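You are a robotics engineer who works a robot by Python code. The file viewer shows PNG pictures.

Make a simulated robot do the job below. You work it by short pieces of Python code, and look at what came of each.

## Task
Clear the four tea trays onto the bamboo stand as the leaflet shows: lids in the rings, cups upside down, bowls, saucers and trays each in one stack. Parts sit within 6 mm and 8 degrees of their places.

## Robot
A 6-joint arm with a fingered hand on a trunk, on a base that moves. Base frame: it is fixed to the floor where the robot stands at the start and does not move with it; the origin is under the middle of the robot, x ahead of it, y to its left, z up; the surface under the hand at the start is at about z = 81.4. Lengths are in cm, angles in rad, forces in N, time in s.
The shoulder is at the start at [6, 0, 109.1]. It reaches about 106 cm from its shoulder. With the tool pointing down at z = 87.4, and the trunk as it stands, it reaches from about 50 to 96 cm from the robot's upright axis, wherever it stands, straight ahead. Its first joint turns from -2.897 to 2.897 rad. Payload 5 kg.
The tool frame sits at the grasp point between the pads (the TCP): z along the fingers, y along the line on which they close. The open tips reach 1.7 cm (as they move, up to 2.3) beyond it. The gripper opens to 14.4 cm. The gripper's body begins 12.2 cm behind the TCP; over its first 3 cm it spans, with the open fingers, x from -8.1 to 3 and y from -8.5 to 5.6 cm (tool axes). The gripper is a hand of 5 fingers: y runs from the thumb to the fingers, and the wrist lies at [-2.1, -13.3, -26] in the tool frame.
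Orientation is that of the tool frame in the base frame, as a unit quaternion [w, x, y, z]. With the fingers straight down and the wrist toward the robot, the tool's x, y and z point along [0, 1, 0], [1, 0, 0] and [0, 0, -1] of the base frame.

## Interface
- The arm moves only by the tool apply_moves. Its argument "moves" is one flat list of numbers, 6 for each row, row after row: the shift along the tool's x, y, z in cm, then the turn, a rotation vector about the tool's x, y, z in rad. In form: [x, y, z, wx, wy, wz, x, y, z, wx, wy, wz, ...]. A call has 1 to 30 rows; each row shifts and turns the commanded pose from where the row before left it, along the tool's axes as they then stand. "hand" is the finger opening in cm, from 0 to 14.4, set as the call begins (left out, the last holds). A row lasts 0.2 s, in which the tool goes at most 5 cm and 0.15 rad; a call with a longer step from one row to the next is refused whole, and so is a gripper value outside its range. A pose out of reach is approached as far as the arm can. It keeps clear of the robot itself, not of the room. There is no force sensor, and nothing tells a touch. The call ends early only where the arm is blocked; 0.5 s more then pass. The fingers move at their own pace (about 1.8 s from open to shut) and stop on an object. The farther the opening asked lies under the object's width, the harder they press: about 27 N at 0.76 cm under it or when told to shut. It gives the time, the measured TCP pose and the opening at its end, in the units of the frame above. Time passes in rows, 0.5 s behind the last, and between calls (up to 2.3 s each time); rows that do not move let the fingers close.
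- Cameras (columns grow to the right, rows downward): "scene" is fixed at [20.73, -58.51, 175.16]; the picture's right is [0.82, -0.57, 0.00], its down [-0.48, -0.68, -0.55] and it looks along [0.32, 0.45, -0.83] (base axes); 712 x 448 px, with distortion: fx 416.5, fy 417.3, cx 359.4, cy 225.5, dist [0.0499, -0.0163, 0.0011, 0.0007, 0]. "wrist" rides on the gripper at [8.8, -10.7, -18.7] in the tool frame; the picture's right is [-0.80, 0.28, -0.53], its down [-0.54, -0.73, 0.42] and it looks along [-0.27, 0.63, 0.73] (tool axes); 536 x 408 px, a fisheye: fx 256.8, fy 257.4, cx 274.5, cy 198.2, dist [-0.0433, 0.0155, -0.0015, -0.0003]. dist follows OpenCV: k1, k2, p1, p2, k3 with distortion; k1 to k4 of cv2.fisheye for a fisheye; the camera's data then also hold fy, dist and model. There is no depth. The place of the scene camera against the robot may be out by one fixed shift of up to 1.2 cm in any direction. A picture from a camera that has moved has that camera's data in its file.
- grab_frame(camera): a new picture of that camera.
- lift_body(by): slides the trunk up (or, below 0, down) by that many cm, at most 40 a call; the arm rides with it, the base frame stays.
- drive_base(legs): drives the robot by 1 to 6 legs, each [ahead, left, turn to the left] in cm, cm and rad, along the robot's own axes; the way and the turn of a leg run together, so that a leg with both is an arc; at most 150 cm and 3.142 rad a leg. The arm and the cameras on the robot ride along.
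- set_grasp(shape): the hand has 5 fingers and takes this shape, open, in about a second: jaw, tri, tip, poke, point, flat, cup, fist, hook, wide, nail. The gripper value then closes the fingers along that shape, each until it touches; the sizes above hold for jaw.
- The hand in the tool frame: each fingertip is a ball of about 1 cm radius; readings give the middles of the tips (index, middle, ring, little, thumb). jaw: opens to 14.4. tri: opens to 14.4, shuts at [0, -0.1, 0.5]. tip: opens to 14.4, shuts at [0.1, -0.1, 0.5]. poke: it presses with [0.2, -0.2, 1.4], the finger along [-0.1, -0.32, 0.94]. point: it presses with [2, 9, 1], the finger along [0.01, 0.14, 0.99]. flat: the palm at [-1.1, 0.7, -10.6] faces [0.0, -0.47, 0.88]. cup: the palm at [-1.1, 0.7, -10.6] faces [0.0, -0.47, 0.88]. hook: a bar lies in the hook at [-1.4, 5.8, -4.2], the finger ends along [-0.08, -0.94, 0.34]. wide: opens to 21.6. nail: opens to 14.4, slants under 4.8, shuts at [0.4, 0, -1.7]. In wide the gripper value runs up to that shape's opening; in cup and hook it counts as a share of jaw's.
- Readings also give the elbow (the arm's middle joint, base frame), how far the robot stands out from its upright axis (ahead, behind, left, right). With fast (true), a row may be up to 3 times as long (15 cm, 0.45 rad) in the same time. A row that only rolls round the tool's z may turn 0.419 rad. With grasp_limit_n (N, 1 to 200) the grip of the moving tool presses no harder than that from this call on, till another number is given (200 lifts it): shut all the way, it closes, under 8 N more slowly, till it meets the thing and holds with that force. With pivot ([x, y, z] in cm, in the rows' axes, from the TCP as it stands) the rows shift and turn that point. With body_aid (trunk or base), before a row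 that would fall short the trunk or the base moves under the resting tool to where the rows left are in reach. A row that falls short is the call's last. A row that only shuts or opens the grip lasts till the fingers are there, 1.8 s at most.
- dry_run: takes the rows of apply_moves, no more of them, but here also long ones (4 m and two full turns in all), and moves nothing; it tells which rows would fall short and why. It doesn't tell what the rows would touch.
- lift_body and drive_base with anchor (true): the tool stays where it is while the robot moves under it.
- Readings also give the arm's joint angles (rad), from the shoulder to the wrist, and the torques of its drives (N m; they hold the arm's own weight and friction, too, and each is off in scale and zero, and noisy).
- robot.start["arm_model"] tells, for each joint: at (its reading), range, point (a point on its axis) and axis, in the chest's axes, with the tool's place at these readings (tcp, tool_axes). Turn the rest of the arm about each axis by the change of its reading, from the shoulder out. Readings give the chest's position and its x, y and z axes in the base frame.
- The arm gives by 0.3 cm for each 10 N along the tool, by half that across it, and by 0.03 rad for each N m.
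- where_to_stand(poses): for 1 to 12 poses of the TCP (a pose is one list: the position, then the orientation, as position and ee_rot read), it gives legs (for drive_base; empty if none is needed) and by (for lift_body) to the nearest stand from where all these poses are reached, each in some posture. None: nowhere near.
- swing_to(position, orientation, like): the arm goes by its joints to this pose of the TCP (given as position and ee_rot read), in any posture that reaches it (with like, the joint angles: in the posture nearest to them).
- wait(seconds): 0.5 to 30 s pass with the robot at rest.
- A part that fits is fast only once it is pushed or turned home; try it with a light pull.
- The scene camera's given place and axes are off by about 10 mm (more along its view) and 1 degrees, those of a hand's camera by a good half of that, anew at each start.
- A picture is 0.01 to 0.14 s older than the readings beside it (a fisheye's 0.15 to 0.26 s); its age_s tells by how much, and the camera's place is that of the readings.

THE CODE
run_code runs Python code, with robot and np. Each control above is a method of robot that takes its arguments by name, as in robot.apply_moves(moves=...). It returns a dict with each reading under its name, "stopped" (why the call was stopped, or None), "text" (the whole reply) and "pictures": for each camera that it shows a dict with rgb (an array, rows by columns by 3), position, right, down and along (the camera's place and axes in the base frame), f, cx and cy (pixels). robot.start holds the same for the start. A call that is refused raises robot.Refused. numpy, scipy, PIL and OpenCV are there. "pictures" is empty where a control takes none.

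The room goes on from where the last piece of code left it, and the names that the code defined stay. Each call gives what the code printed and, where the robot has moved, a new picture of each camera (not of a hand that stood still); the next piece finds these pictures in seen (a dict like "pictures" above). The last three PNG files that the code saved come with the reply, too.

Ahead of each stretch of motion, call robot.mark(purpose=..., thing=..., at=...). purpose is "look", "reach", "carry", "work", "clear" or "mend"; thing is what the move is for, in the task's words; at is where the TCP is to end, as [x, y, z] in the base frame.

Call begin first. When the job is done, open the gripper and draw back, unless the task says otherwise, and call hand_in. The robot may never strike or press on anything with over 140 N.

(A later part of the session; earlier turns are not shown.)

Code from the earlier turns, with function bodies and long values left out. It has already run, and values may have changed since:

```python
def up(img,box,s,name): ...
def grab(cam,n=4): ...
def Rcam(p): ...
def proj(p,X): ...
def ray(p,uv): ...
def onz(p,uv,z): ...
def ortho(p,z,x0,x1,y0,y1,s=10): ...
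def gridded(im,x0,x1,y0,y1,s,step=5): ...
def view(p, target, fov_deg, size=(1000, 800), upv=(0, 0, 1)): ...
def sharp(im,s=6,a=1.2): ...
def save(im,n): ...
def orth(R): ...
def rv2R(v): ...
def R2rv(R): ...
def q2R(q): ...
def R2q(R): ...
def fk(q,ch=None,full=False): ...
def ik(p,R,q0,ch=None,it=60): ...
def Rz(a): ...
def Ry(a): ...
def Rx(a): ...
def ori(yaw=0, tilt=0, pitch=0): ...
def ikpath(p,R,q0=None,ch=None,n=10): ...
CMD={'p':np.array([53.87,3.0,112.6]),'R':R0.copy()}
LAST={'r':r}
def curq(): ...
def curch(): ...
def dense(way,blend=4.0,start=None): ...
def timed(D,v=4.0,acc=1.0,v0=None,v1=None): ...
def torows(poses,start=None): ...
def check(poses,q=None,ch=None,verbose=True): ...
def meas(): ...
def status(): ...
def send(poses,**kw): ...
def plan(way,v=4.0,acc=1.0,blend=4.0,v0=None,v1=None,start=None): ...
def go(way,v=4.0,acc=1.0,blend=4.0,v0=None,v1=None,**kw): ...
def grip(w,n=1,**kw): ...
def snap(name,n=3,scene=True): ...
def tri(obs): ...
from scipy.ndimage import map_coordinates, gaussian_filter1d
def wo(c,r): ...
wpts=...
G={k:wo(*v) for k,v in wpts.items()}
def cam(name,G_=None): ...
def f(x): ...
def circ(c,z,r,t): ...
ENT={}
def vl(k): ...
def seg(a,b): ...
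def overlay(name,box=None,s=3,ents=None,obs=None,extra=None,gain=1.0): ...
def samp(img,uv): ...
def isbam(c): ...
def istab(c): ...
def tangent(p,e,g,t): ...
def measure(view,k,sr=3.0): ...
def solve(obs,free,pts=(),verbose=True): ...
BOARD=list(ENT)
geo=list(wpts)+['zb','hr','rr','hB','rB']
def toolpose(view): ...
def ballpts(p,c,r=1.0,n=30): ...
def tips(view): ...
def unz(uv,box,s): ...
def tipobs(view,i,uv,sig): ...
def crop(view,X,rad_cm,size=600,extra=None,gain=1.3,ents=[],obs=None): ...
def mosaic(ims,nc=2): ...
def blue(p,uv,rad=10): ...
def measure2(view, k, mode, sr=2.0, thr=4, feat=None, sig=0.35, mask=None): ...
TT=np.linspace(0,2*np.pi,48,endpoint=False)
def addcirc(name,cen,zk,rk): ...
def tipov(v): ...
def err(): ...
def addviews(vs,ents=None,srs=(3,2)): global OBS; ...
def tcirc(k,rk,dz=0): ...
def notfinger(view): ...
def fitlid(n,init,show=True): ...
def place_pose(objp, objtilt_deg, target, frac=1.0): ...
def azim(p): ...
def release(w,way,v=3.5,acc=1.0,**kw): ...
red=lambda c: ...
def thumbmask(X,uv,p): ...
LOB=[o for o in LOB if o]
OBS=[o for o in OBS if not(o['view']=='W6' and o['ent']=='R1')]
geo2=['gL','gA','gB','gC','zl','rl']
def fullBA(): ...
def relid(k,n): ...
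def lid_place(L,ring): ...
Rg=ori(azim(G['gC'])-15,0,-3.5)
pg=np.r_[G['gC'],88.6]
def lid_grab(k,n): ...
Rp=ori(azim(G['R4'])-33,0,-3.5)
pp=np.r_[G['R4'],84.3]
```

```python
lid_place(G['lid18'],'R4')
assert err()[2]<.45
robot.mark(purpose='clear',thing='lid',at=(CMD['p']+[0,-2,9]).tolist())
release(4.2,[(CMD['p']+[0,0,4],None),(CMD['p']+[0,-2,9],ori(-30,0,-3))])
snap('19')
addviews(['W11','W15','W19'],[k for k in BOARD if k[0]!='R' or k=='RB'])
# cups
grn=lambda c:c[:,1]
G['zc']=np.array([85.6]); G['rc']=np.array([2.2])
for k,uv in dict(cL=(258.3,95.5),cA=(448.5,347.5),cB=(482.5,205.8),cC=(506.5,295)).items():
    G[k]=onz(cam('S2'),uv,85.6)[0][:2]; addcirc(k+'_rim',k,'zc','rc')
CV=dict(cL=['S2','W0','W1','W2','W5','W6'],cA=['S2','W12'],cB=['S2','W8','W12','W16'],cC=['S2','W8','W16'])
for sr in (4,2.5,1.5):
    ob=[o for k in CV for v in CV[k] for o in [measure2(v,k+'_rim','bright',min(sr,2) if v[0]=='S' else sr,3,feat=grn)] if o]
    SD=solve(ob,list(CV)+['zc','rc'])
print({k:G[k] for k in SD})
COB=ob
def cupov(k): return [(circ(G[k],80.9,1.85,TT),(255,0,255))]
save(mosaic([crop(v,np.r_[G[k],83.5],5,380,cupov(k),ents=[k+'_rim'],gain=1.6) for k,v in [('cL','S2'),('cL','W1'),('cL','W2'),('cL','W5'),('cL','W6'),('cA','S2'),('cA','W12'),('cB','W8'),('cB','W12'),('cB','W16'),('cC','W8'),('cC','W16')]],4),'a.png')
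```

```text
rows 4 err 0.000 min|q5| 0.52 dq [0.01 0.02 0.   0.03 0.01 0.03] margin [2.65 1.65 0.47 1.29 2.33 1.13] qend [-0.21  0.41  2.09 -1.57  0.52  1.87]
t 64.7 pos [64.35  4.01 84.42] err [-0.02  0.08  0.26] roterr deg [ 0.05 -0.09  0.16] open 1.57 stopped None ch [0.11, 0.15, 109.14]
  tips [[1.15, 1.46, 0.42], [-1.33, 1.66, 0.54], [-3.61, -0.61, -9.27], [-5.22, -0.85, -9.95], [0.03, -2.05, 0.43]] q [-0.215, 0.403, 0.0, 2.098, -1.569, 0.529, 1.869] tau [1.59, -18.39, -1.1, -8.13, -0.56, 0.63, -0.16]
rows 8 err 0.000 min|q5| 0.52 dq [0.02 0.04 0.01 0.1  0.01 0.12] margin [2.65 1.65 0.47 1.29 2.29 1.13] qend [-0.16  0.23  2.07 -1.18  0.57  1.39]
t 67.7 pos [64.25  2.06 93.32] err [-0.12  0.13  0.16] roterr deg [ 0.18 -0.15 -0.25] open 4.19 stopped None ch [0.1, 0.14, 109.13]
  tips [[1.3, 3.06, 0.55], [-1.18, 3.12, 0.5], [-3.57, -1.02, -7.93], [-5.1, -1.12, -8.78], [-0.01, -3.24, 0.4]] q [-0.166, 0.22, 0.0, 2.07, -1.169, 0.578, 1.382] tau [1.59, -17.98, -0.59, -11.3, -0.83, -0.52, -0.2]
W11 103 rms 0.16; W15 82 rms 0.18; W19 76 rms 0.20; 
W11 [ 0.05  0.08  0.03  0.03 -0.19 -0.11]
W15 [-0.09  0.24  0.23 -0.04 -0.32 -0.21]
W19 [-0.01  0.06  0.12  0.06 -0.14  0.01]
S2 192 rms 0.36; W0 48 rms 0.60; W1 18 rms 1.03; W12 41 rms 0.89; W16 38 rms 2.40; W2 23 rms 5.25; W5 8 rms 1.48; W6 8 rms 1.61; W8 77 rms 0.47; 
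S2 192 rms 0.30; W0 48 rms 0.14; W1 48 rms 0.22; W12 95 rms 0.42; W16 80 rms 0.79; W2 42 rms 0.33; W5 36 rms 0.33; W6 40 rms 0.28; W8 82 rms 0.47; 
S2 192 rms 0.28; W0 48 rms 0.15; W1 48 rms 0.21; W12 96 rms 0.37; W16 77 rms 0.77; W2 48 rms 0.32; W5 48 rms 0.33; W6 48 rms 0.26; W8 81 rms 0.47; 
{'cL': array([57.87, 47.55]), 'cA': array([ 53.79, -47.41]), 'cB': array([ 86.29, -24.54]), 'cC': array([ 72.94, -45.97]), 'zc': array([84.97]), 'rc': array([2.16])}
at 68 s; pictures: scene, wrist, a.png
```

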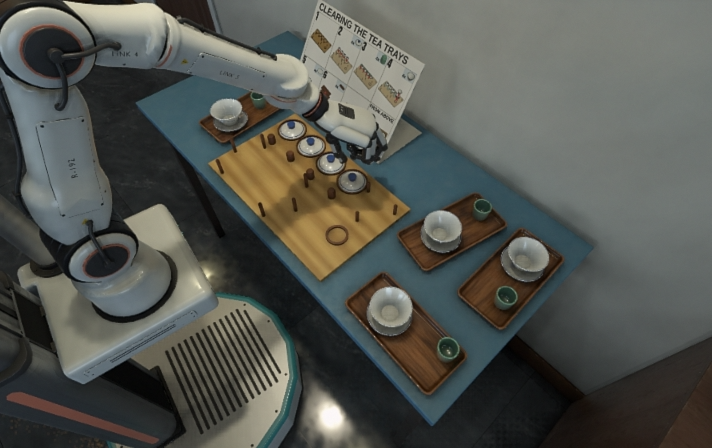

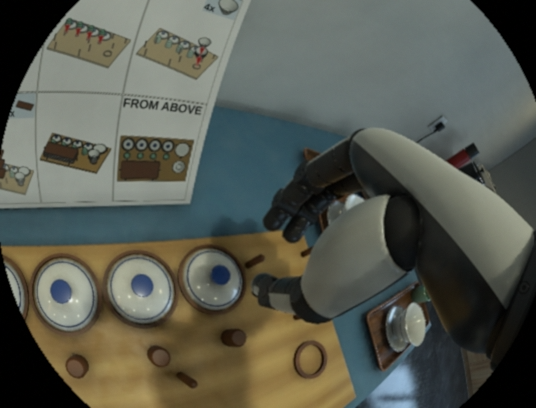

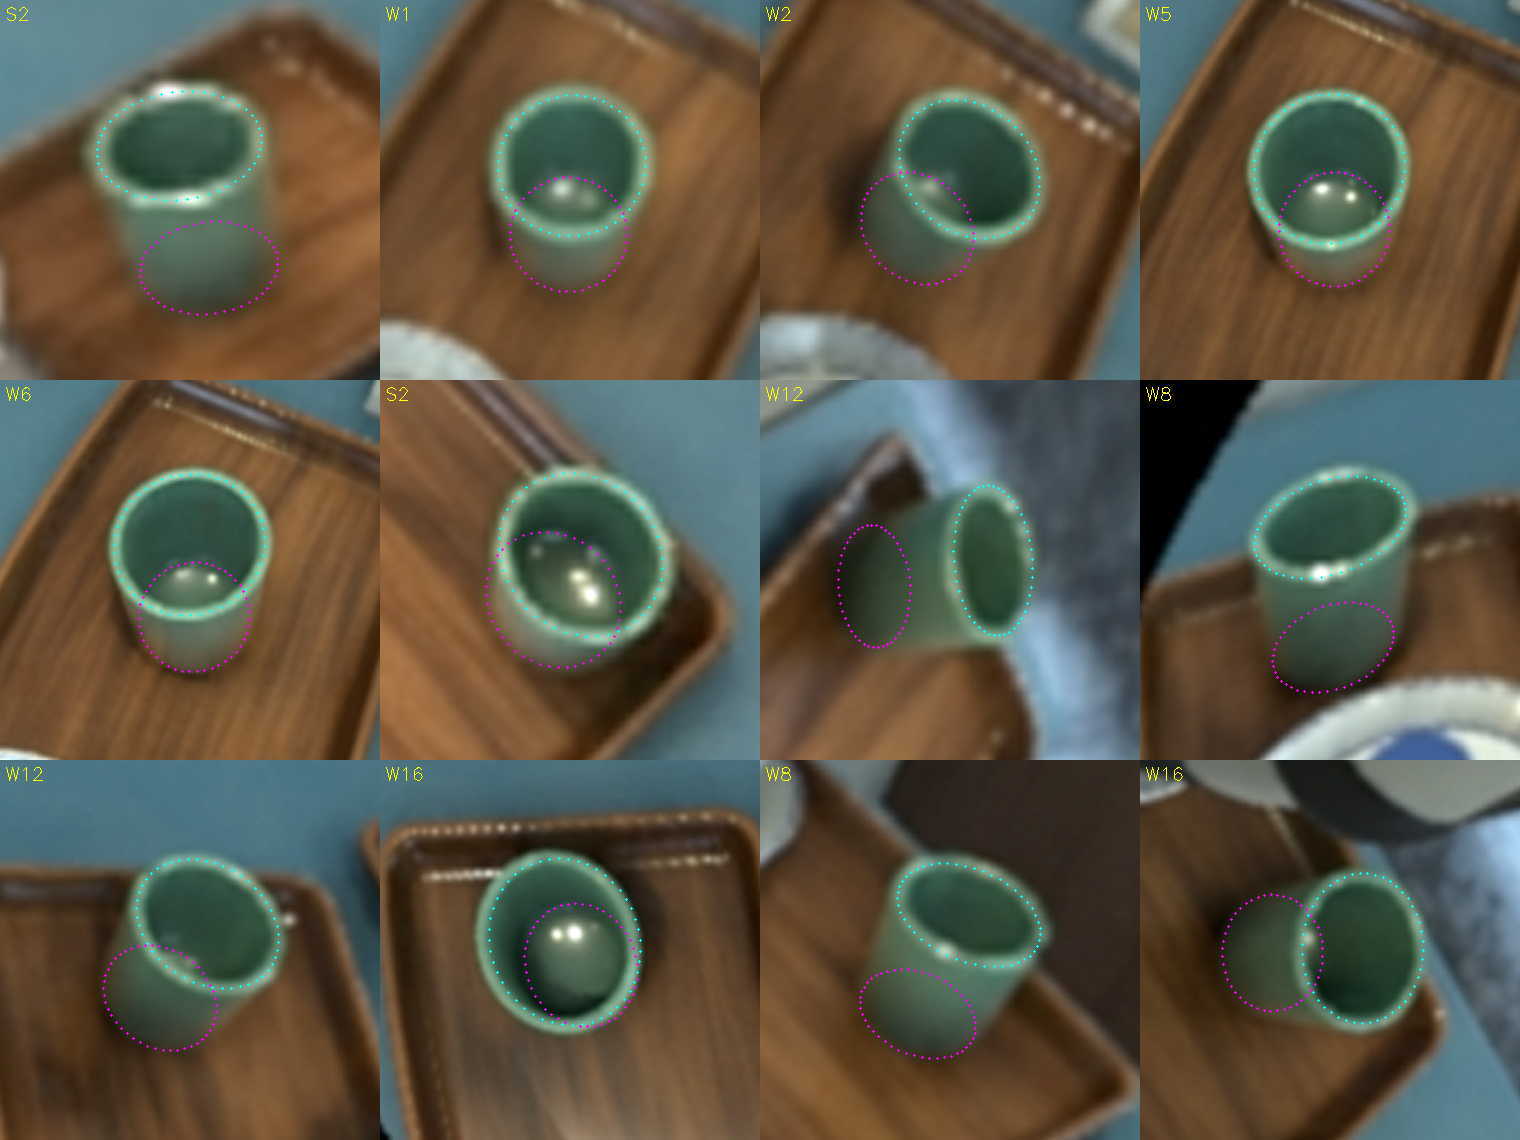

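```python
LOB+=COB; geo2+=['cL','cA','cB','cC','zc','rc']
fullBA()
cb=(G['C1']+G['C2']+G['C3']+G['C4'])/4; ub=G['R4']-G['R1']; ub/=np.linalg.norm(ub); vb=np.array([-ub[1],ub[0]])
for k in wpts: print(k,np.array([(G[k]-cb)@ub,(G[k]-cb)@vb]))
def B(u,v): return cb+u*ub+v*vb
zb=G['zb'][0]
def pegov(k,r,h): return [(circ(G[k],zb,r,TT[::2]),(255,0,255)),(circ(G[k],zb+h,r,TT[::2]),(0,255,255))]
ims=[]
for v in ['W5','W10','W14','W18']:
    for k in ['P1','P2','P3','P4']:
        ims.append(crop(v,np.r_[G[k],82.5],3.2,330,pegov(k,1.15,2.7),gain=1.7))
save(mosaic(ims,4),'a.png')
ims=[]
for k,v in [('T1','W5'),('T2','W10'),('T3','W2'),('T6','W4'),('S1','W18'),('S3','W15'),('S2','W12'),('S2','S2')]:
    ims.append(crop(v,np.r_[G[k],83.5],4.5,330,pegov(k,.42,5.4 if k[0]=='T' else 3.5),gain=1.7))
save(mosaic(ims,4),'b.png')
```

```text
S2 637 rms 0.25; W0 363 rms 0.18; W1 319 rms 0.20; W10 107 rms 0.13; W11 103 rms 0.14; W12 126 rms 0.21; W14 65 rms 0.14; W15 82 rms 0.15; W16 110 rms 0.28; W18 53 rms 0.15; W19 76 rms 0.17; W2 249 rms 0.15; W3 164 rms 0.28; W4 116 rms 0.28; W5 174 rms 0.17; W6 167 rms 0.20; W7 124 rms 0.17; W8 205 rms 0.28; 
mount [-0.32 -0.16  0.04 -0.39  0.08 -0.17] [0.06 0.06 0.11 0.06 0.05 0.06]
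scn [ 0.93  0.42  1.83 -0.27  0.53 -0.45] [0.15 0.19 0.13 0.08 0.07 0.06]
zb [81.46] [0.11]
R1 [60.47 31.34] [0.07 0.07]
R4 [64.2   4.04] [0.06 0.07]
RB [50.87 -8.6 ] [0.06 0.07]
gL [46.66 45.32] [0.07 0.06]
gA [ 49.02 -33.43] [0.07 0.08]
gB [ 72.81 -23.98] [0.07 0.08]
gC [ 84.14 -41.4 ] [0.08 0.1 ]
zl [86.38] [0.11]
rl [3.5] [0.01]
cL [57.84 47.57] [0.08 0.07]
cA [ 53.87 -47.34] [0.08 0.09]
cB [ 86.27 -24.5 ] [0.08 0.1 ]
cC [ 72.98 -45.88] [0.08 0.1 ]
zc [85.05] [0.11]
rc [2.15] [0.]
{'W0': [0.02, -0.04, -0.0, 0.08, 0.08, -0.04], 'W1': [-0.02, -0.02, -0.14, -0.02, -0.06, 0.02], 'W10': [-0.0, 0.04, 0.05, -0.08, 0.01, -0.03], 'W11': [0.05, 0.05, -0.02, 0.03, -0.13, -0.07], 'W12': [0.0, -0.02, -0.01, 0.06, 0.08, -0.08], 'W14': [-0.02, -0.05, -0.12, 0.02, -0.06, 0.08], 'W15': [-0.09, 0.2, 0.18, -0.04, -0.27, -0.15], 'W16': [0.01, 0.01, 0.12, -0.02, 0.11, -0.01], 'W18': [0.0, -0.09, -0.08, 0.08, 0.03, 0.04], 'W19': [-0.01, 0.01, 0.07, 0.04, -0.1, 0.06], 'W2': [0.04, 0.03, 0.09, -0.0, 0.19, -0.1], 'W3': [0.12, -0.01, -0.06, -0.0, 0.13, 0.03], 'W4': [0.03, -0.03, -0.01, 0.07, 0.14, 0.09], 'W5': [0.02, -0.1, -0.07, -0.02, 0.12, 0.0], 'W6': [-0.05, -0.02, -0.11, -0.18, -0.07, 0.05], 'W7': [-0.08, 0.01, 0.14, 0.05, -0.19, 0.08], 'W8': [-0.02, 0.03, -0.03, -0.08, -0.01, 0.02]}
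R1 [-19.8   10.45]
R2 [-10.63  10.44]
R3 [-1.41 10.46]
R4 [ 7.75 10.45]
RB [18.47 -4.47]
P1 [-19.84   2.89]
P2 [-10.7    2.86]
P3 [-1.45  2.37]
P4 [7.79 2.86]
T1 [-19.52  -0.08]
T2 [ 0.48 -0.1 ]
T3 [ 4.92 -7.47]
T4 [  0.5  -14.82]
T5 [-19.48 -14.79]
T6 [-23.99  -7.45]
S1 [13.25 11.51]
S2 [23.63 11.56]
S3 [18.46  2.61]
C1 [-25.45  15.97]
C2 [25.38 15.97]
C3 [ 25.46 -15.99]
C4 [-25.4  -15.96]
at 68 s; pictures: a.png, b.png
```

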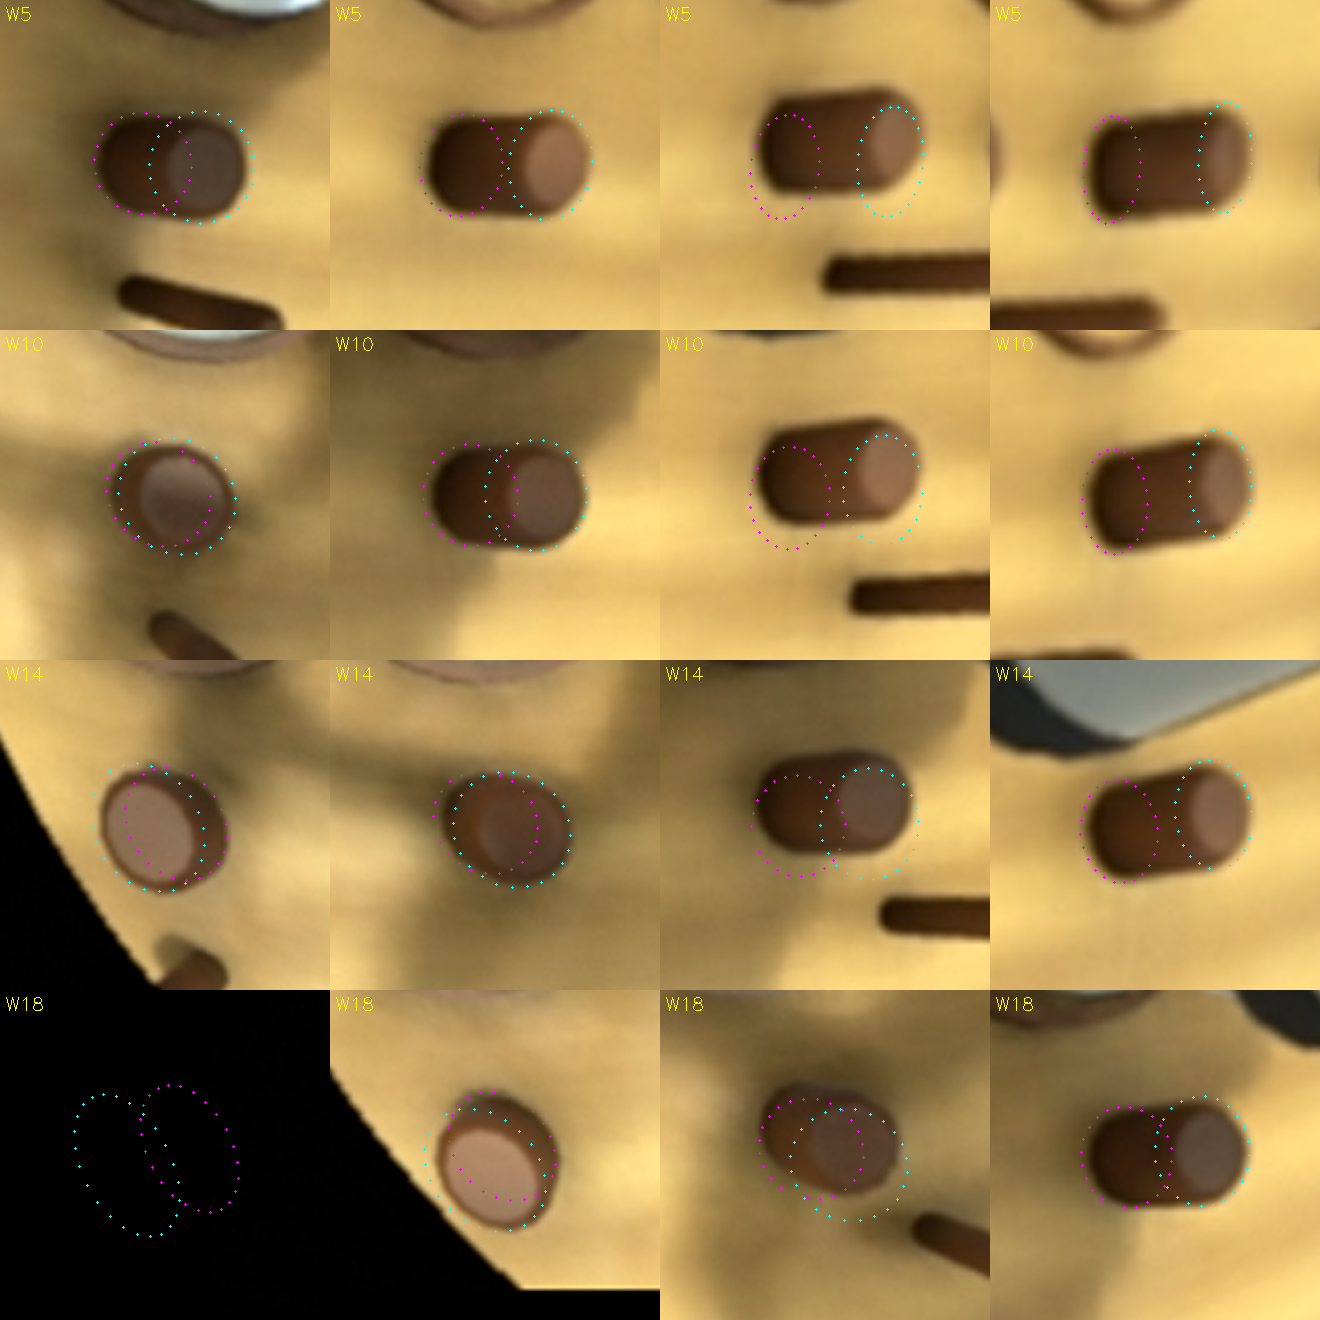

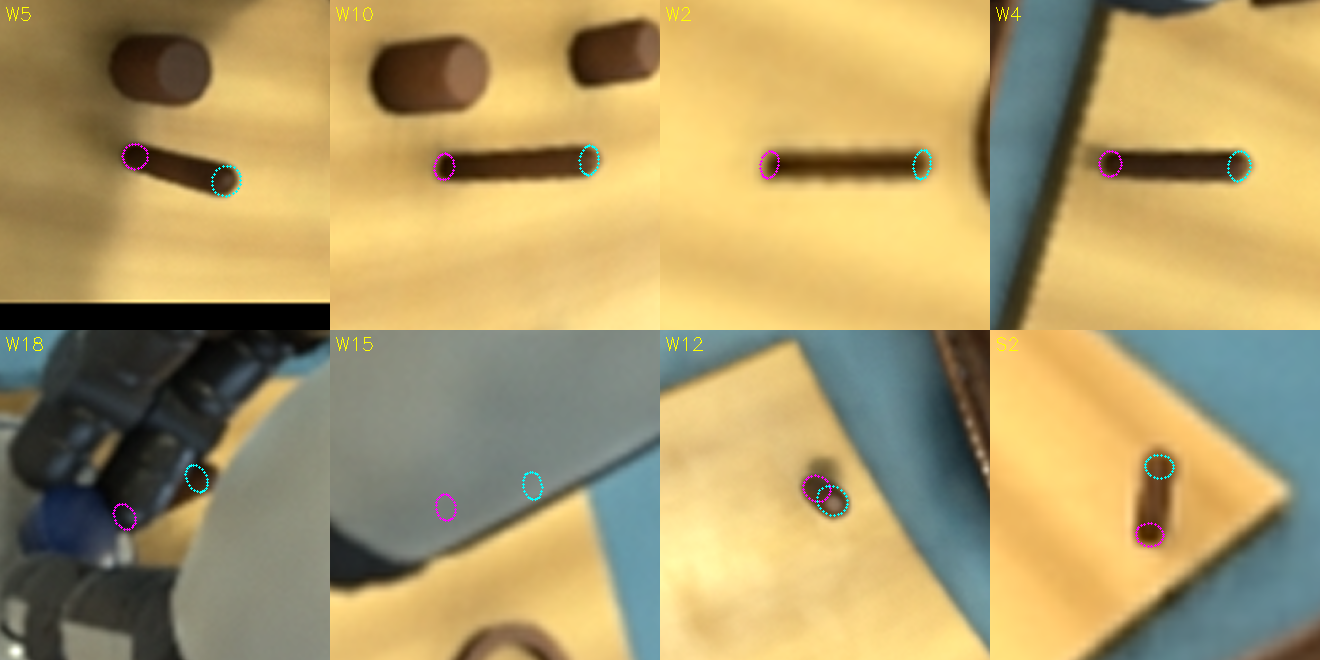

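```python
for i in range(1,5): G['P%d'%i]=B((G['R%d'%i]-cb)@ub,2.87)
OBS=[o for o in OBS if o['ent'][0]!='P']; geo=[k for k in geo if k[0]!='P']; BOARD=[k for k in BOARD if k[0]!='P']
def rrect(c,L,W,rc,z,t):
    # t in [0,8): 4 sides + 4 corners
    t=np.mod(t,8); i=np.floor(t).astype(int); f=t-i; a=L/2-rc; b=W/2-rc
    side=i//2; cx=np.array([a,-a,-a,a])[side]; cy=np.array([b,b,-b,-b])[side]
    px=np.array([a,a,-a,-a])[side]; py=np.array([-b,b,b,-b])[side]
    ang=side*np.pi/2+np.where(i%2==1,f*np.pi/2,0); ff=np.where(i%2==0,f,1)
    x=px+(cx-px)*ff+rc*np.cos(ang); y=py+(cy-py)*ff+rc*np.sin(ang); th=np.radians(c[2])
    return np.c_[c[0]+x*np.cos(th)-y*np.sin(th),c[1]+x*np.sin(th)+y*np.cos(th),np.full(len(t),z)]
TR=np.concatenate([np.linspace(.02,.98,n)+i for i,n in enumerate([10,3,22,3,10,3,22,3])])
G['tL']=np.array([27.5]);G['tW']=np.array([13.2]);G['tR']=np.array([1.4]);G['zt']=np.array([82.0])
sc=cam('S2')
for k,cs in dict(yL=[(200,121.5),(266,83),(292,103),(222,143.5)],yA=[(345,303),(383,271),(468,356),(429,396)],yB=[(396.5,235),(476,191.5),(508,225),(425,272)],yC=[(456.5,291),(521.5,226.5),(565.5,259),(500.5,331)]).items():
    X=onz(sc,cs,82.0)[:,:2]; c=X.mean(0); d1=X[1]-X[0]+X[2]-X[3]; d2=X[2]-X[1]+X[3]-X[0]
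    d=d1 if np.linalg.norm(d1)>np.linalg.norm(d2) else d2
    G[k]=np.r_[c,np.degrees(np.arctan2(d[1],d[0]))]; print(k,G[k],np.linalg.norm(d1)/2,np.linalg.norm(d2)/2)
    ENT[k]=dict(fn=lambda g,t,k=k:rrect(g[k],g['tL'][0],g['tW'][0],g['tR'][0],g['zt'][0],t),t=TR,kind='c')
def farside(view,k):
    # outer rim edge counts where the outer wall is hidden
    def m(X,uv,p):
        c=G[k]; th=np.radians(c[2]); ax=np.array([[np.cos(th),np.sin(th)],[-np.sin(th),np.cos(th)]]); l=ax@(X[:2]-c[:2])
        ex=np.maximum(np.abs(l)-[G['tL'][0]/2-G['tR'][0],G['tW'][0]/2-G['tR'][0]],0)*np.sign(l); n=ax.T@ex/np.linalg.norm(ex)
        v=p['position']-X
        if n@v[:2]/v[2]>0.15: return False
        a=samp(p['f32'],proj(p,[np.r_[X[:2]+n*1.2,X[2]],np.r_[X[:2]-n*.9,X[2]]]))
        return bool(istab(a[0]) and a[1][0]>a[1][2]*1.35)
    return m
rb=lambda c:c[:,0]-c[:,2]
YV=dict(yL=['S2','W0','W1','W2','W3','W5'],yA=['S2','W0','W8','W12'],yB=['S2','W8','W12','W16'],yC=['S2','W8','W16'])
for sr in (4,2.5,1.5):
    YOB=[o for k in YV for v in YV[k] for o in [measure2(v,k,'out-',sr,3,feat=rb,mask=farside(v,k))] if o]
    SD=solve(YOB,list(YV)+['tL','tW','tR','zt'])
print({k:(G[k],SD[k]) for k in SD})
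def trayov(k): return [(rrect(G[k],G['tL'][0]-2.6,G['tW'][0]-2.6,.5,80.75,TR),(255,0,255))]
save(mosaic([crop(v,np.r_[G[k][:2],81.5],15,700,trayov(k),ents=[k],obs=YOB,gain=1.7) for k,v in [('yL','W2'),('yA','S2'),('yB','W8'),('yB','W12')]],2),'a.png')
```

```text
yL [52.36 45.89  9.87] 26.244127489483667 12.974226609764195
yA [ 49.73 -38.12 -83.74] 12.37512277912823 26.9279341501105
yB [ 76.57 -24.5   -3.1 ] 26.91887024901208 12.671302849621028
yC [ 79.7  -42.43   8.66] 26.84688577877319 12.912094638306632
S2 147 rms 0.17; W0 65 rms 0.27; W1 41 rms 0.40; W12 30 rms 0.37; W16 51 rms 0.27; W2 18 rms 0.43; W3 18 rms 0.42; W5 6 rms 1.61; W8 68 rms 0.15; 
S2 151 rms 0.19; W0 71 rms 0.22; W1 65 rms 0.18; W12 43 rms 0.22; W16 55 rms 0.17; W2 63 rms 0.17; W3 49 rms 0.24; W5 41 rms 0.26; W8 78 rms 0.13; 
S2 151 rms 0.19; W0 71 rms 0.22; W1 65 rms 0.17; W12 43 rms 0.23; W16 58 rms 0.17; W2 63 rms 0.18; W3 49 rms 0.24; W5 41 rms 0.24; W8 77 rms 0.13; 
{'yL': (array([52.5 , 46.72, 10.65]), array([0.01, 0.  , 0.03])), 'yA': (array([ 49.83, -37.8 , -83.8 ]), array([0.01, 0.01, 0.06])), 'yB': (array([ 76.84, -24.09,  -3.82]), array([0.01, 0.01, 0.04])), 'yC': (array([ 79.89, -42.25,   9.  ]), array([0.01, 0.01, 0.08])), 'tL': (array([27.55]), array([0.01])), 'tW': (array([13.31]), array([0.01])), 'tR': (array([1.57]), array([0.03])), 'zt': (array([81.76]), array([0.01]))}
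at 68 s; pictures: a.png
```

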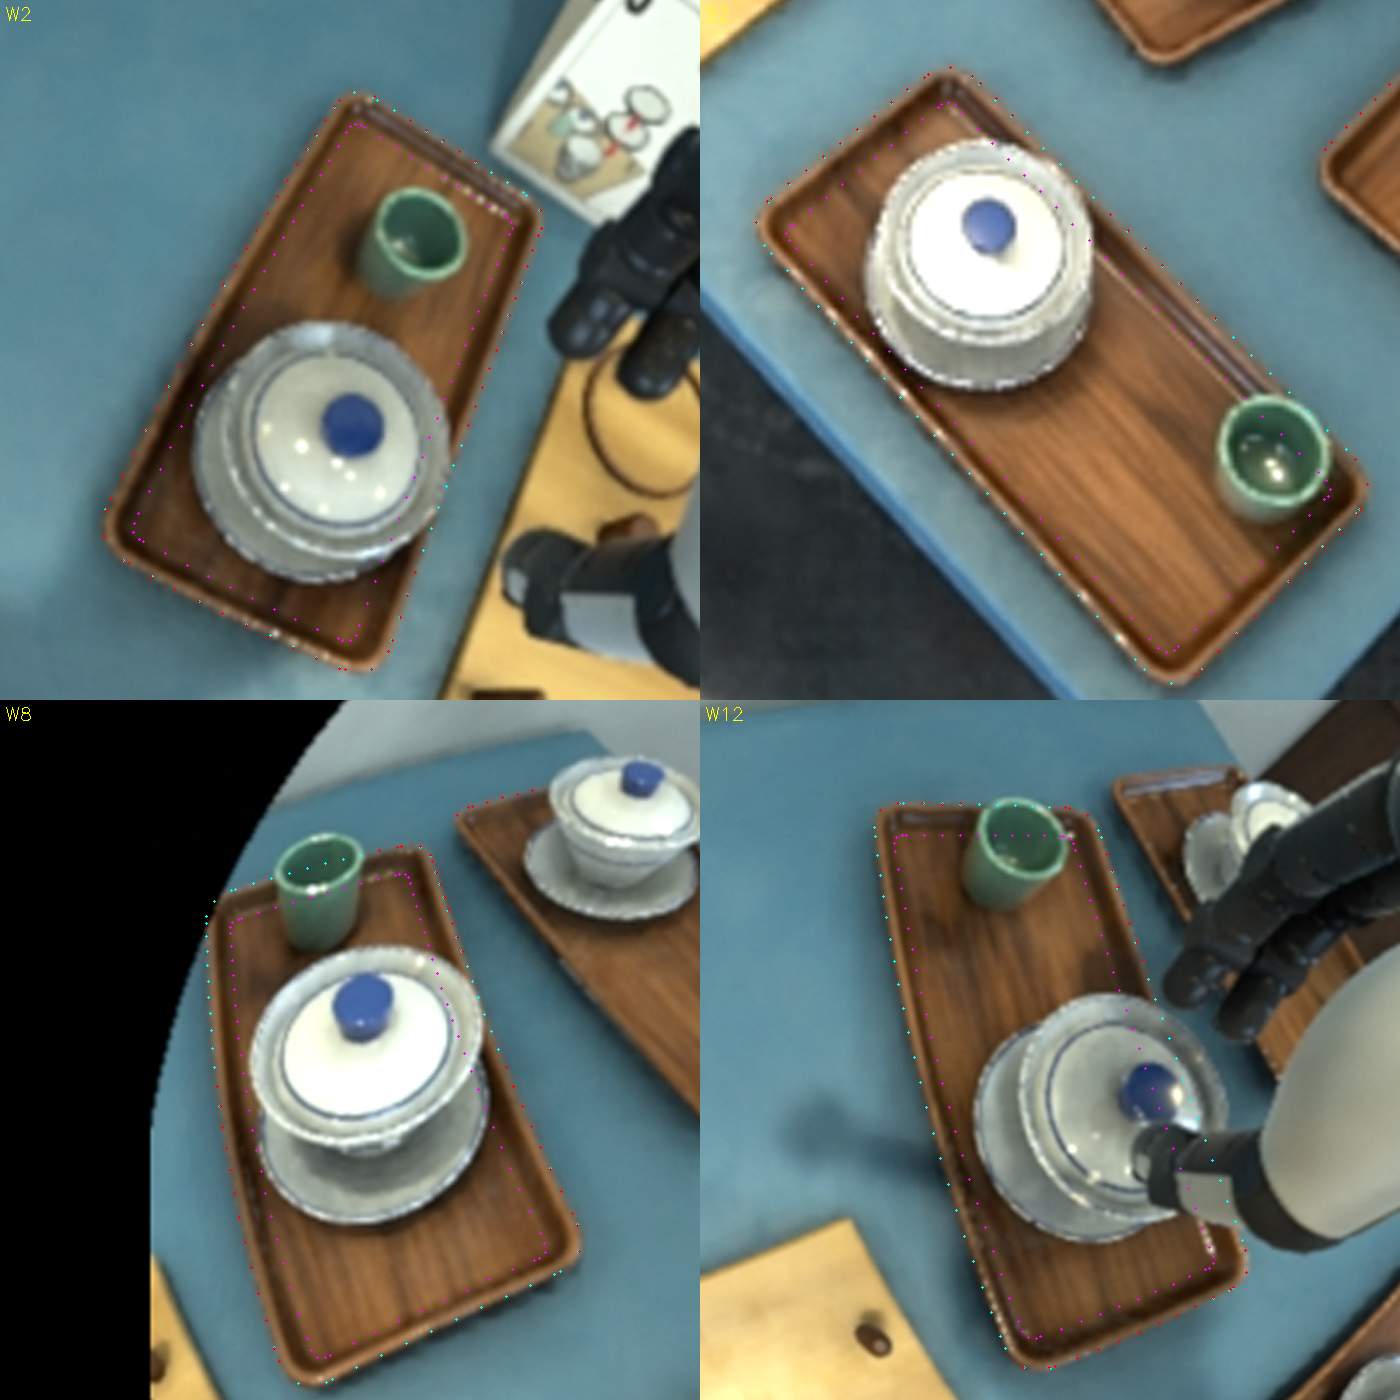

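```python
def toolview(v,center=(-1,-3,-10),half=19,size=750,caps=None,gain=1.4):
    p=cam(v); pt,Rt=toolpose(v); X=pt+Rt@np.array(center,float)
    ex=[]
    if caps is not None:
        for a,b,r in caps:
            for s in np.linspace(0,1,2): ex.append((ballpts(p,pt+Rt@(np.array(a)*(1-s)+np.array(b)*s),r,int(14+8*r)),(255,0,255)))
    ex+=[(ballpts(p,c,n=16),(255,255,0)) for c in tips(v)]
    im=crop(v,X,half,size,ex,gain=gain)
    uv=proj(p,X)[0]; rp=half*p['f']/np.linalg.norm(X-p['position'])*1.1
    TV[v]=(uv,size/(2*rp),size)
    return im
TV={}
save(mosaic([toolview(v) for v in ['S1','S7','S8','S16']]),'a.png')
save(mosaic([toolview(v) for v in ['S2','S12','S19','S17']]),'b.png')
for v in TV:
    pt,Rt=toolpose(v); d=Rt.T@(pt-cam(v)['position']); print(v,d/np.linalg.norm(d))
```

```text
S1 [0.75 0.28 0.6 ]
S7 [0.73 0.2  0.66]
S8 [ 0.39 -0.16  0.91]
S16 [0.53 0.28 0.8 ]
S2 [0.76 0.29 0.58]
S12 [0.59 0.07 0.81]
S19 [0.67 0.02 0.74]
S17 [0.52 0.27 0.81]
at 68 s; pictures: a.png, b.png
```

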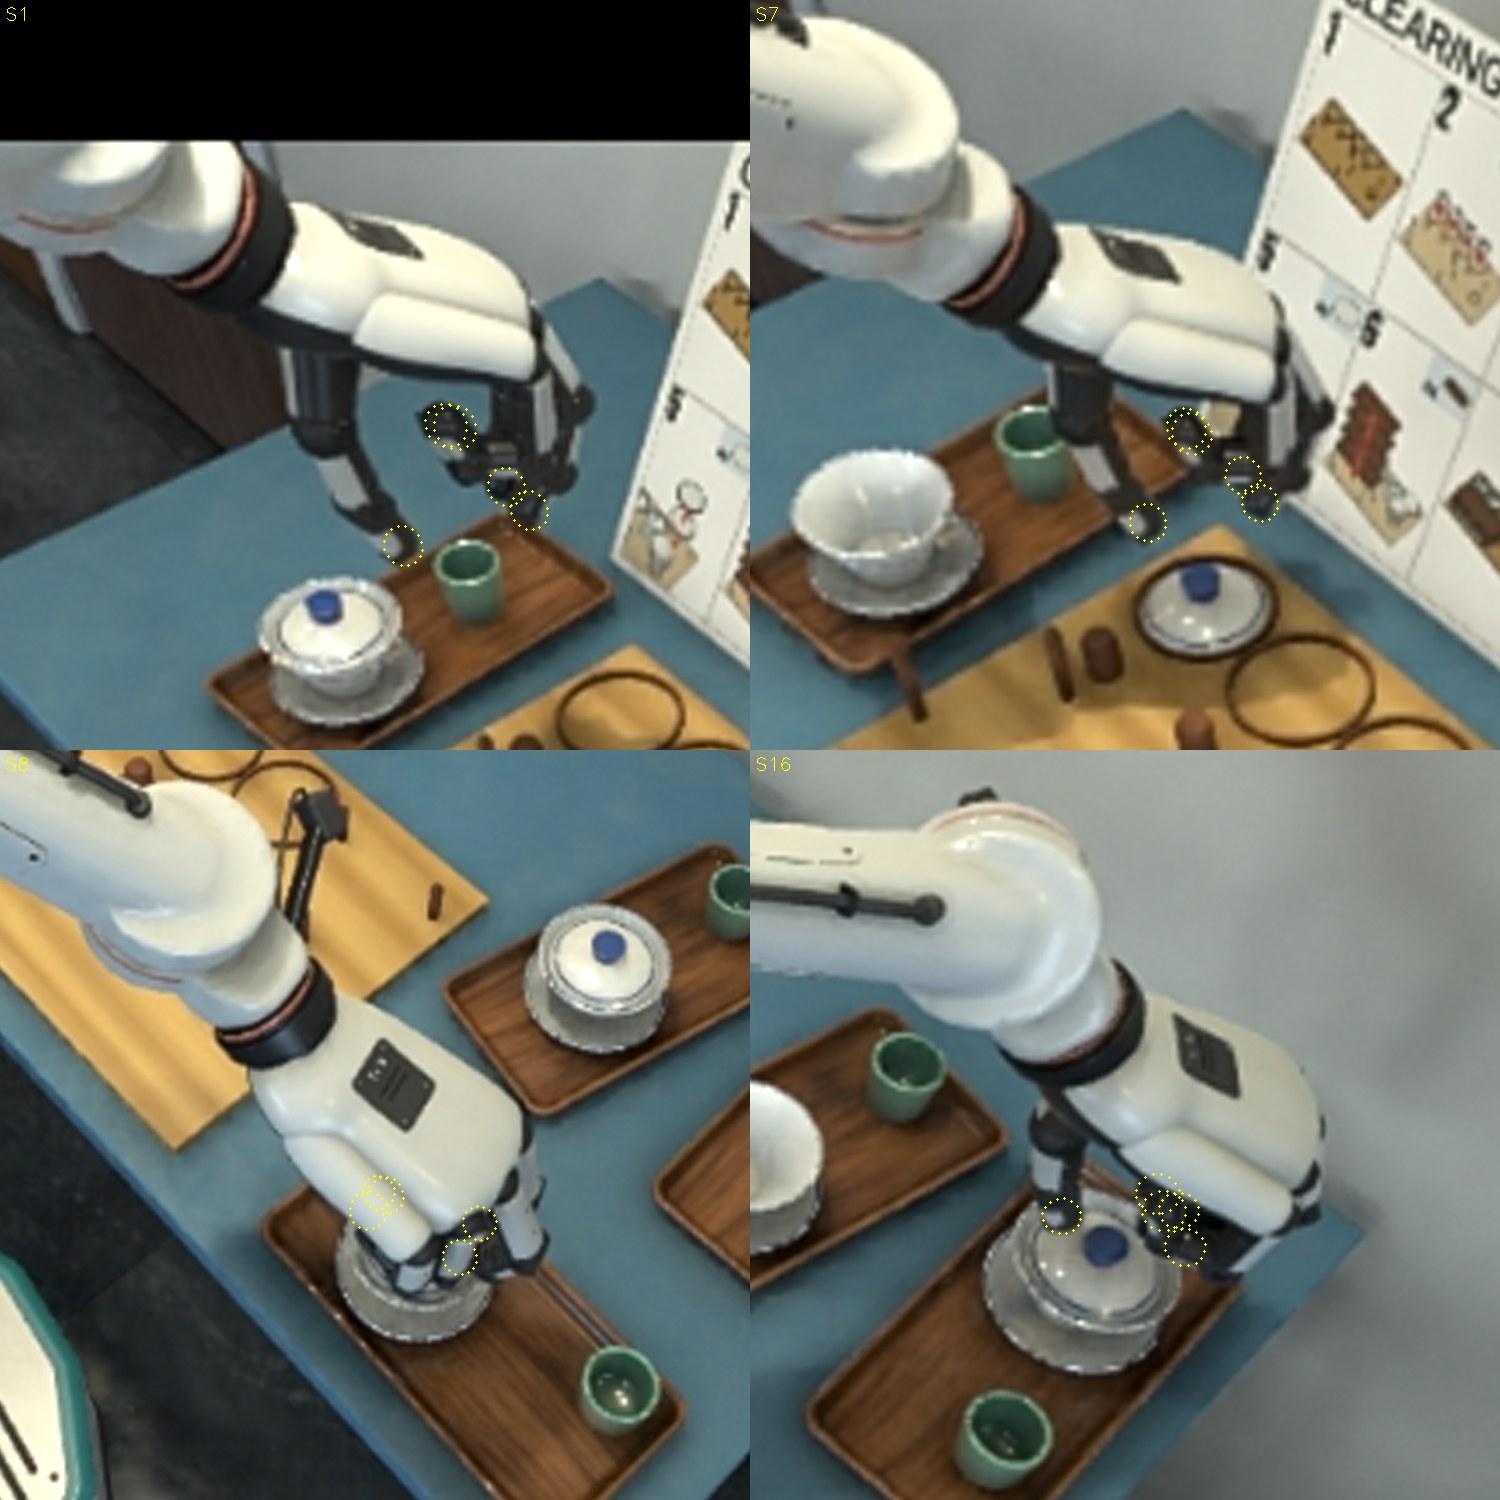

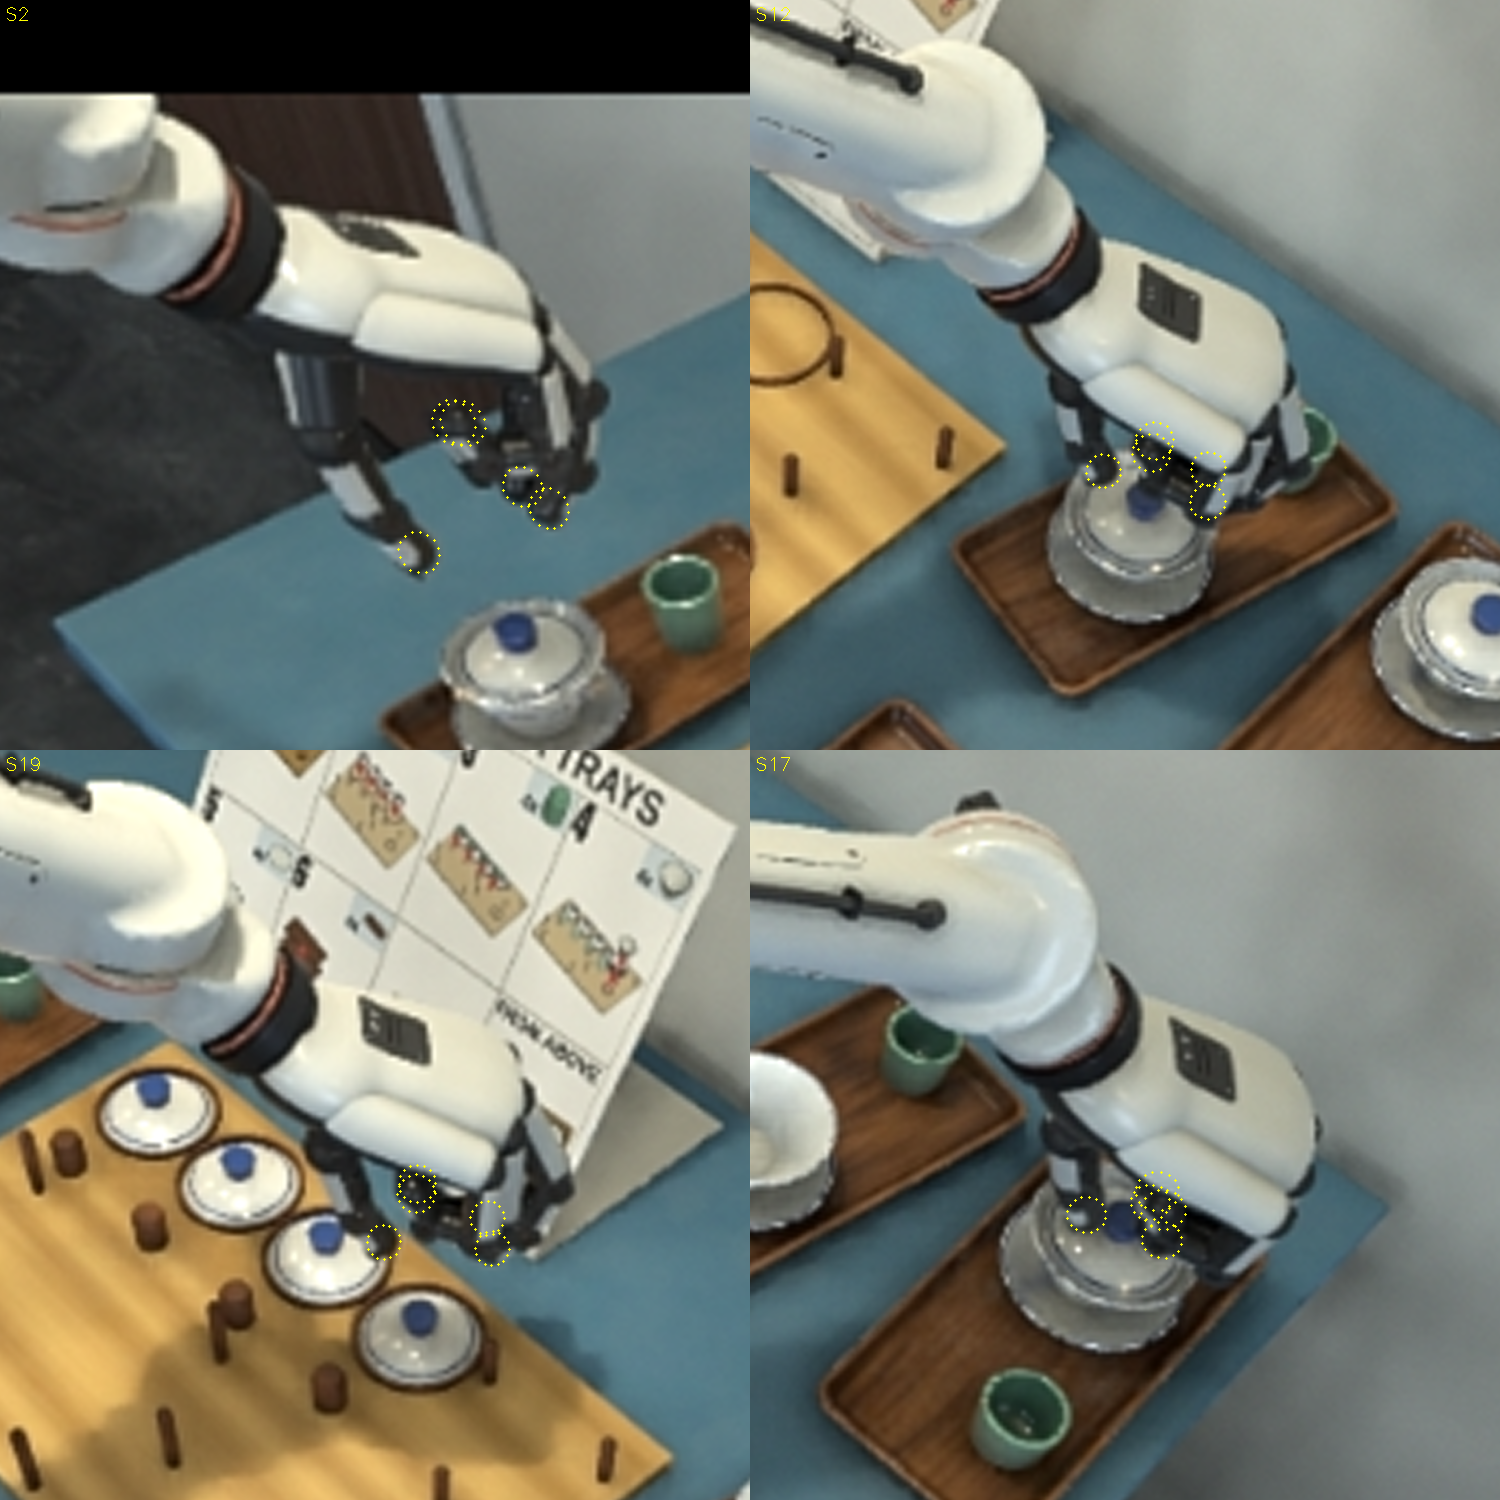

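```python
def toolray(v,px):
    uv0,s,size=TV[v]; uv=uv0+(np.array(px,float)%size-size/2)/s
    p=cam(v); pt,Rt=toolpose(v); return Rt.T@(p['position']-pt),Rt.T@ray(p,uv)[0]
def onx(v,px,x):
    o,d=toolray(v,px); return o+d*(x-o[0])/d[0]
def tri2(l):
    A=np.zeros((3,3)); b=np.zeros(3)
    for v,px in l:
        o,d=toolray(v,px); M=np.eye(3)-np.outer(d,d); A+=M; b+=M@o
    return np.linalg.solve(A,b)
for n,px,x in [('thIP',(372,522),0.1),('thMCP',(322,445),.5),('thCMC',(315,355),1.),('lMCP',(527,358),-5.8),('lPIP',(548,465),-5.5),('lDIP',(487,468),-5.3),('mPIP',(590,397),-1.2),('mDIP',(579,470),-1.25),('mMCP',(535,315),-1.1),('palm0',(380,322),-6),('palm1',(522,345),-6)]:
    print(n,onx('S2',px,x))
print('lPIP',tri2([('S2',(548,465)),('S12',(1207,512)),('S8',(412,1285))]))
print('palm1',tri2([('S2',(520,345)),('S12',(1222,448)),('S8',(408,1232))]))
print('palm0',tri2([('S2',(382,322)),('S12',(1115,395)),('S8',(315,1162))]))
print('mPIP',tri2([('S2',(590,397)),('S12',(1297,462)),('S8',(528,1255))]))
print('ring',tri2([('S2',(232,255)),('S12',(1040,262)),('S8',(277,1012))]))
for px in [(322,815),(345,835),(303,795),(297,935)]:
    o,d=toolray('S8',px); print([o+d*(z-o[2])/d[2] for z in (-19.5,-21)])
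```

```text
thIP [ 0.1  -5.34 -2.2 ]
thMCP [ 0.5  -6.17 -6.85]
thCMC [  1.    -4.73 -10.8 ]
lMCP [ -5.8    2.64 -10.85]
lPIP [-5.5   2.27 -4.96]
lDIP [-5.3  -0.77 -6.15]
mPIP [-1.2   7.47 -4.15]
mDIP [-1.25  5.75 -0.61]
mMCP [-1.1   5.76 -9.44]
palm0 [ -6.    -3.76 -15.54]
palm1 [ -6.     2.49 -11.69]
lPIP [-6.27  2.2  -5.42]
palm1 [ -6.73   2.02 -12.24]
palm0 [ -6.72  -3.63 -15.59]
mPIP [-1.49  7.16 -4.53]
ring [ -2.04  -8.06 -18.88]
[array([ 10.05, -12.48, -19.5 ]), array([  8.97, -11.83, -21.  ])]
[array([  9.42, -10.67, -19.5 ]), array([  8.36, -10.06, -21.  ])]
[array([ 10.8 , -14.14, -19.5 ]), array([  9.7 , -13.45, -21.  ])]
[array([  2.34,  -9.58, -19.5 ]), array([  1.45,  -9.  , -21.  ])]
at 68 s; pictures: none, as the robot has not moved
```

```python
def T3(l): 
    X,e=tri([(cam(v),np.array(uv,float)) for v,uv in l]); return X,np.abs(e).max()
LF={}
for n,l in dict(br=[('S2',(379.5,162.5)),('W0',(217,203.5)),('W19',(192,204))],bl=[('S2',(290.5,94)),('W0',(70,126)),('W1',(150,150)),('W2',(247,162))],tr=[('S2',(425,64)),('W0',(289.5,91))],tl=[('W0',(120.5,4)),('W1',(225,23)),('W2',(341,47))]).items():
    LF[n]=T3(l)[0]; print(n,T3(l))
G['zT']=np.array([80.2])
for k,uv in dict(Q1=(135,103),Q2=(290,31),Q3=(594,247),Q4=(432.5,422)).items(): G[k]=onz(cam('S2'),uv,80.2)[0][:2]
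def segT(a,b): return lambda g,t:np.c_[g[a][None]+(g[b]-g[a])[None]*t[:,None],np.full(len(t),g['zT'][0])]
def measT(view,k,sr):
    p=cam(view); e=ENT[k]; img=p['f32']; H,W=img.shape[:2]; X,uv,nr=tangent(p,e,G,e['t']); T=[];U=[];N=[]
    cen=np.r_[(G['Q1']+G['Q3'])/2,80.2]; dirn=X[-1]-X[0]; out=np.cross(dirn,[0,0,1.]); out*=np.sign(out@(X[0]-cen))/np.linalg.norm(out)
    for i in range(len(uv)):
        if not(8<uv[i,0]<W-9 and 8<uv[i,1]<H-9) or (view[0]=='W' and np.hypot(uv[i,0]-p['cx'],uv[i,1]-p['cy'])>262): continue
        if out@(p['position']-X[i])>0: continue
        n=nr[i]*np.sign((proj(p,X[i]+out*.1)[0]-uv[i])@nr[i]); s=np.arange(-sr-4,sr+4.01,.25); c=samp(img,uv[i]+s[:,None]*n)
        I=c[:,2]-c[:,0]; g=-gaussian_filter1d(I,4,order=1); m=np.abs(s)<=sr; j=np.where(m)[0][np.argmax(g[m])]
        if abs(s[j])>sr-.3 or not istab(c[max(j-14,0)]) or I[min(j+14,len(s)-1)]>12: continue
        T.append(e['t'][i]);U.append(uv[i]+s[j]*n);N.append(n)
    if len(T)>3: return dict(view=view,ent=k,t=np.array(T),uv=np.array(U),n=np.array(N),sig=.5)
TE=[]
for a,b in [('Q1','Q2'),('Q2','Q3'),('Q3','Q4'),('Q4','Q1')]: ENT[a+b]=dict(fn=segT(a,b),t=np.linspace(.02,.98,50),kind='c'); TE.append(a+b)
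for sr in (4,2):
    ob=[o for v in ['S2','W0','W1','W2','W3','W8','W12','W16'] for k in TE for o in [measT(v,k,sr)] if o]
    SD=solve(ob,['Q1','Q2','Q3','Q4','zT'])
print({k:(G[k],SD[k]) for k in SD})
# bowls and saucers without lids
def prof_ov(c,prof,col): return [(circ(c,z,r,TT),col) for r,z in prof]
save(mosaic([crop(v,np.r_[G[k],84],8,500,prof_ov(G[k],[(4.7,86.5)],(255,0,255))+prof_ov(G[k],[(5.25,82.75)],(0,255,0))+prof_ov(G[k],[(1.7,82.0)],(0,255,255)),gain=1.4) for k,v in [('gL','S19'),('gL','W5'),('gL','W7'),('gA','W12'),('gA','W19'),('gA','S19'),('gB','S19'),('gC','S19'),('gC','W8')]],3),'a.png')
```

```text
br (array([75.  ,  5.77, 80.78]), np.float64(1.5))
bl (array([69.13, 47.62, 80.45]), np.float64(1.8))
tr (array([ 89.86,   8.17, 106.54]), np.float64(0.5))
tl (array([ 83.74,  49.61, 106.45]), np.float64(0.9))
S2 119 rms 0.16; W0 52 rms 0.37; W1 69 rms 0.30; W12 27 rms 0.40; W16 31 rms 0.31; W2 35 rms 0.95; W3 25 rms 0.45; W8 29 rms 1.23; 
S2 117 rms 0.18; W0 57 rms 0.44; W1 67 rms 0.30; W12 25 rms 0.25; W16 31 rms 0.35; W2 78 rms 0.37; W3 69 rms 0.43; W8 27 rms 0.40; 
{'Q1': (array([25.17, 72.16]), array([0.03, 0.03])), 'Q2': (array([86.65, 80.42]), array([0.05, 0.04])), 'Q3': (array([104.3 , -48.29]), array([0.03, 0.03])), 'Q4': (array([ 42.62, -56.85]), array([0.03, 0.03])), 'zT': (array([79.84]), array([0.02]))}
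at 68 s; pictures: a.png
```

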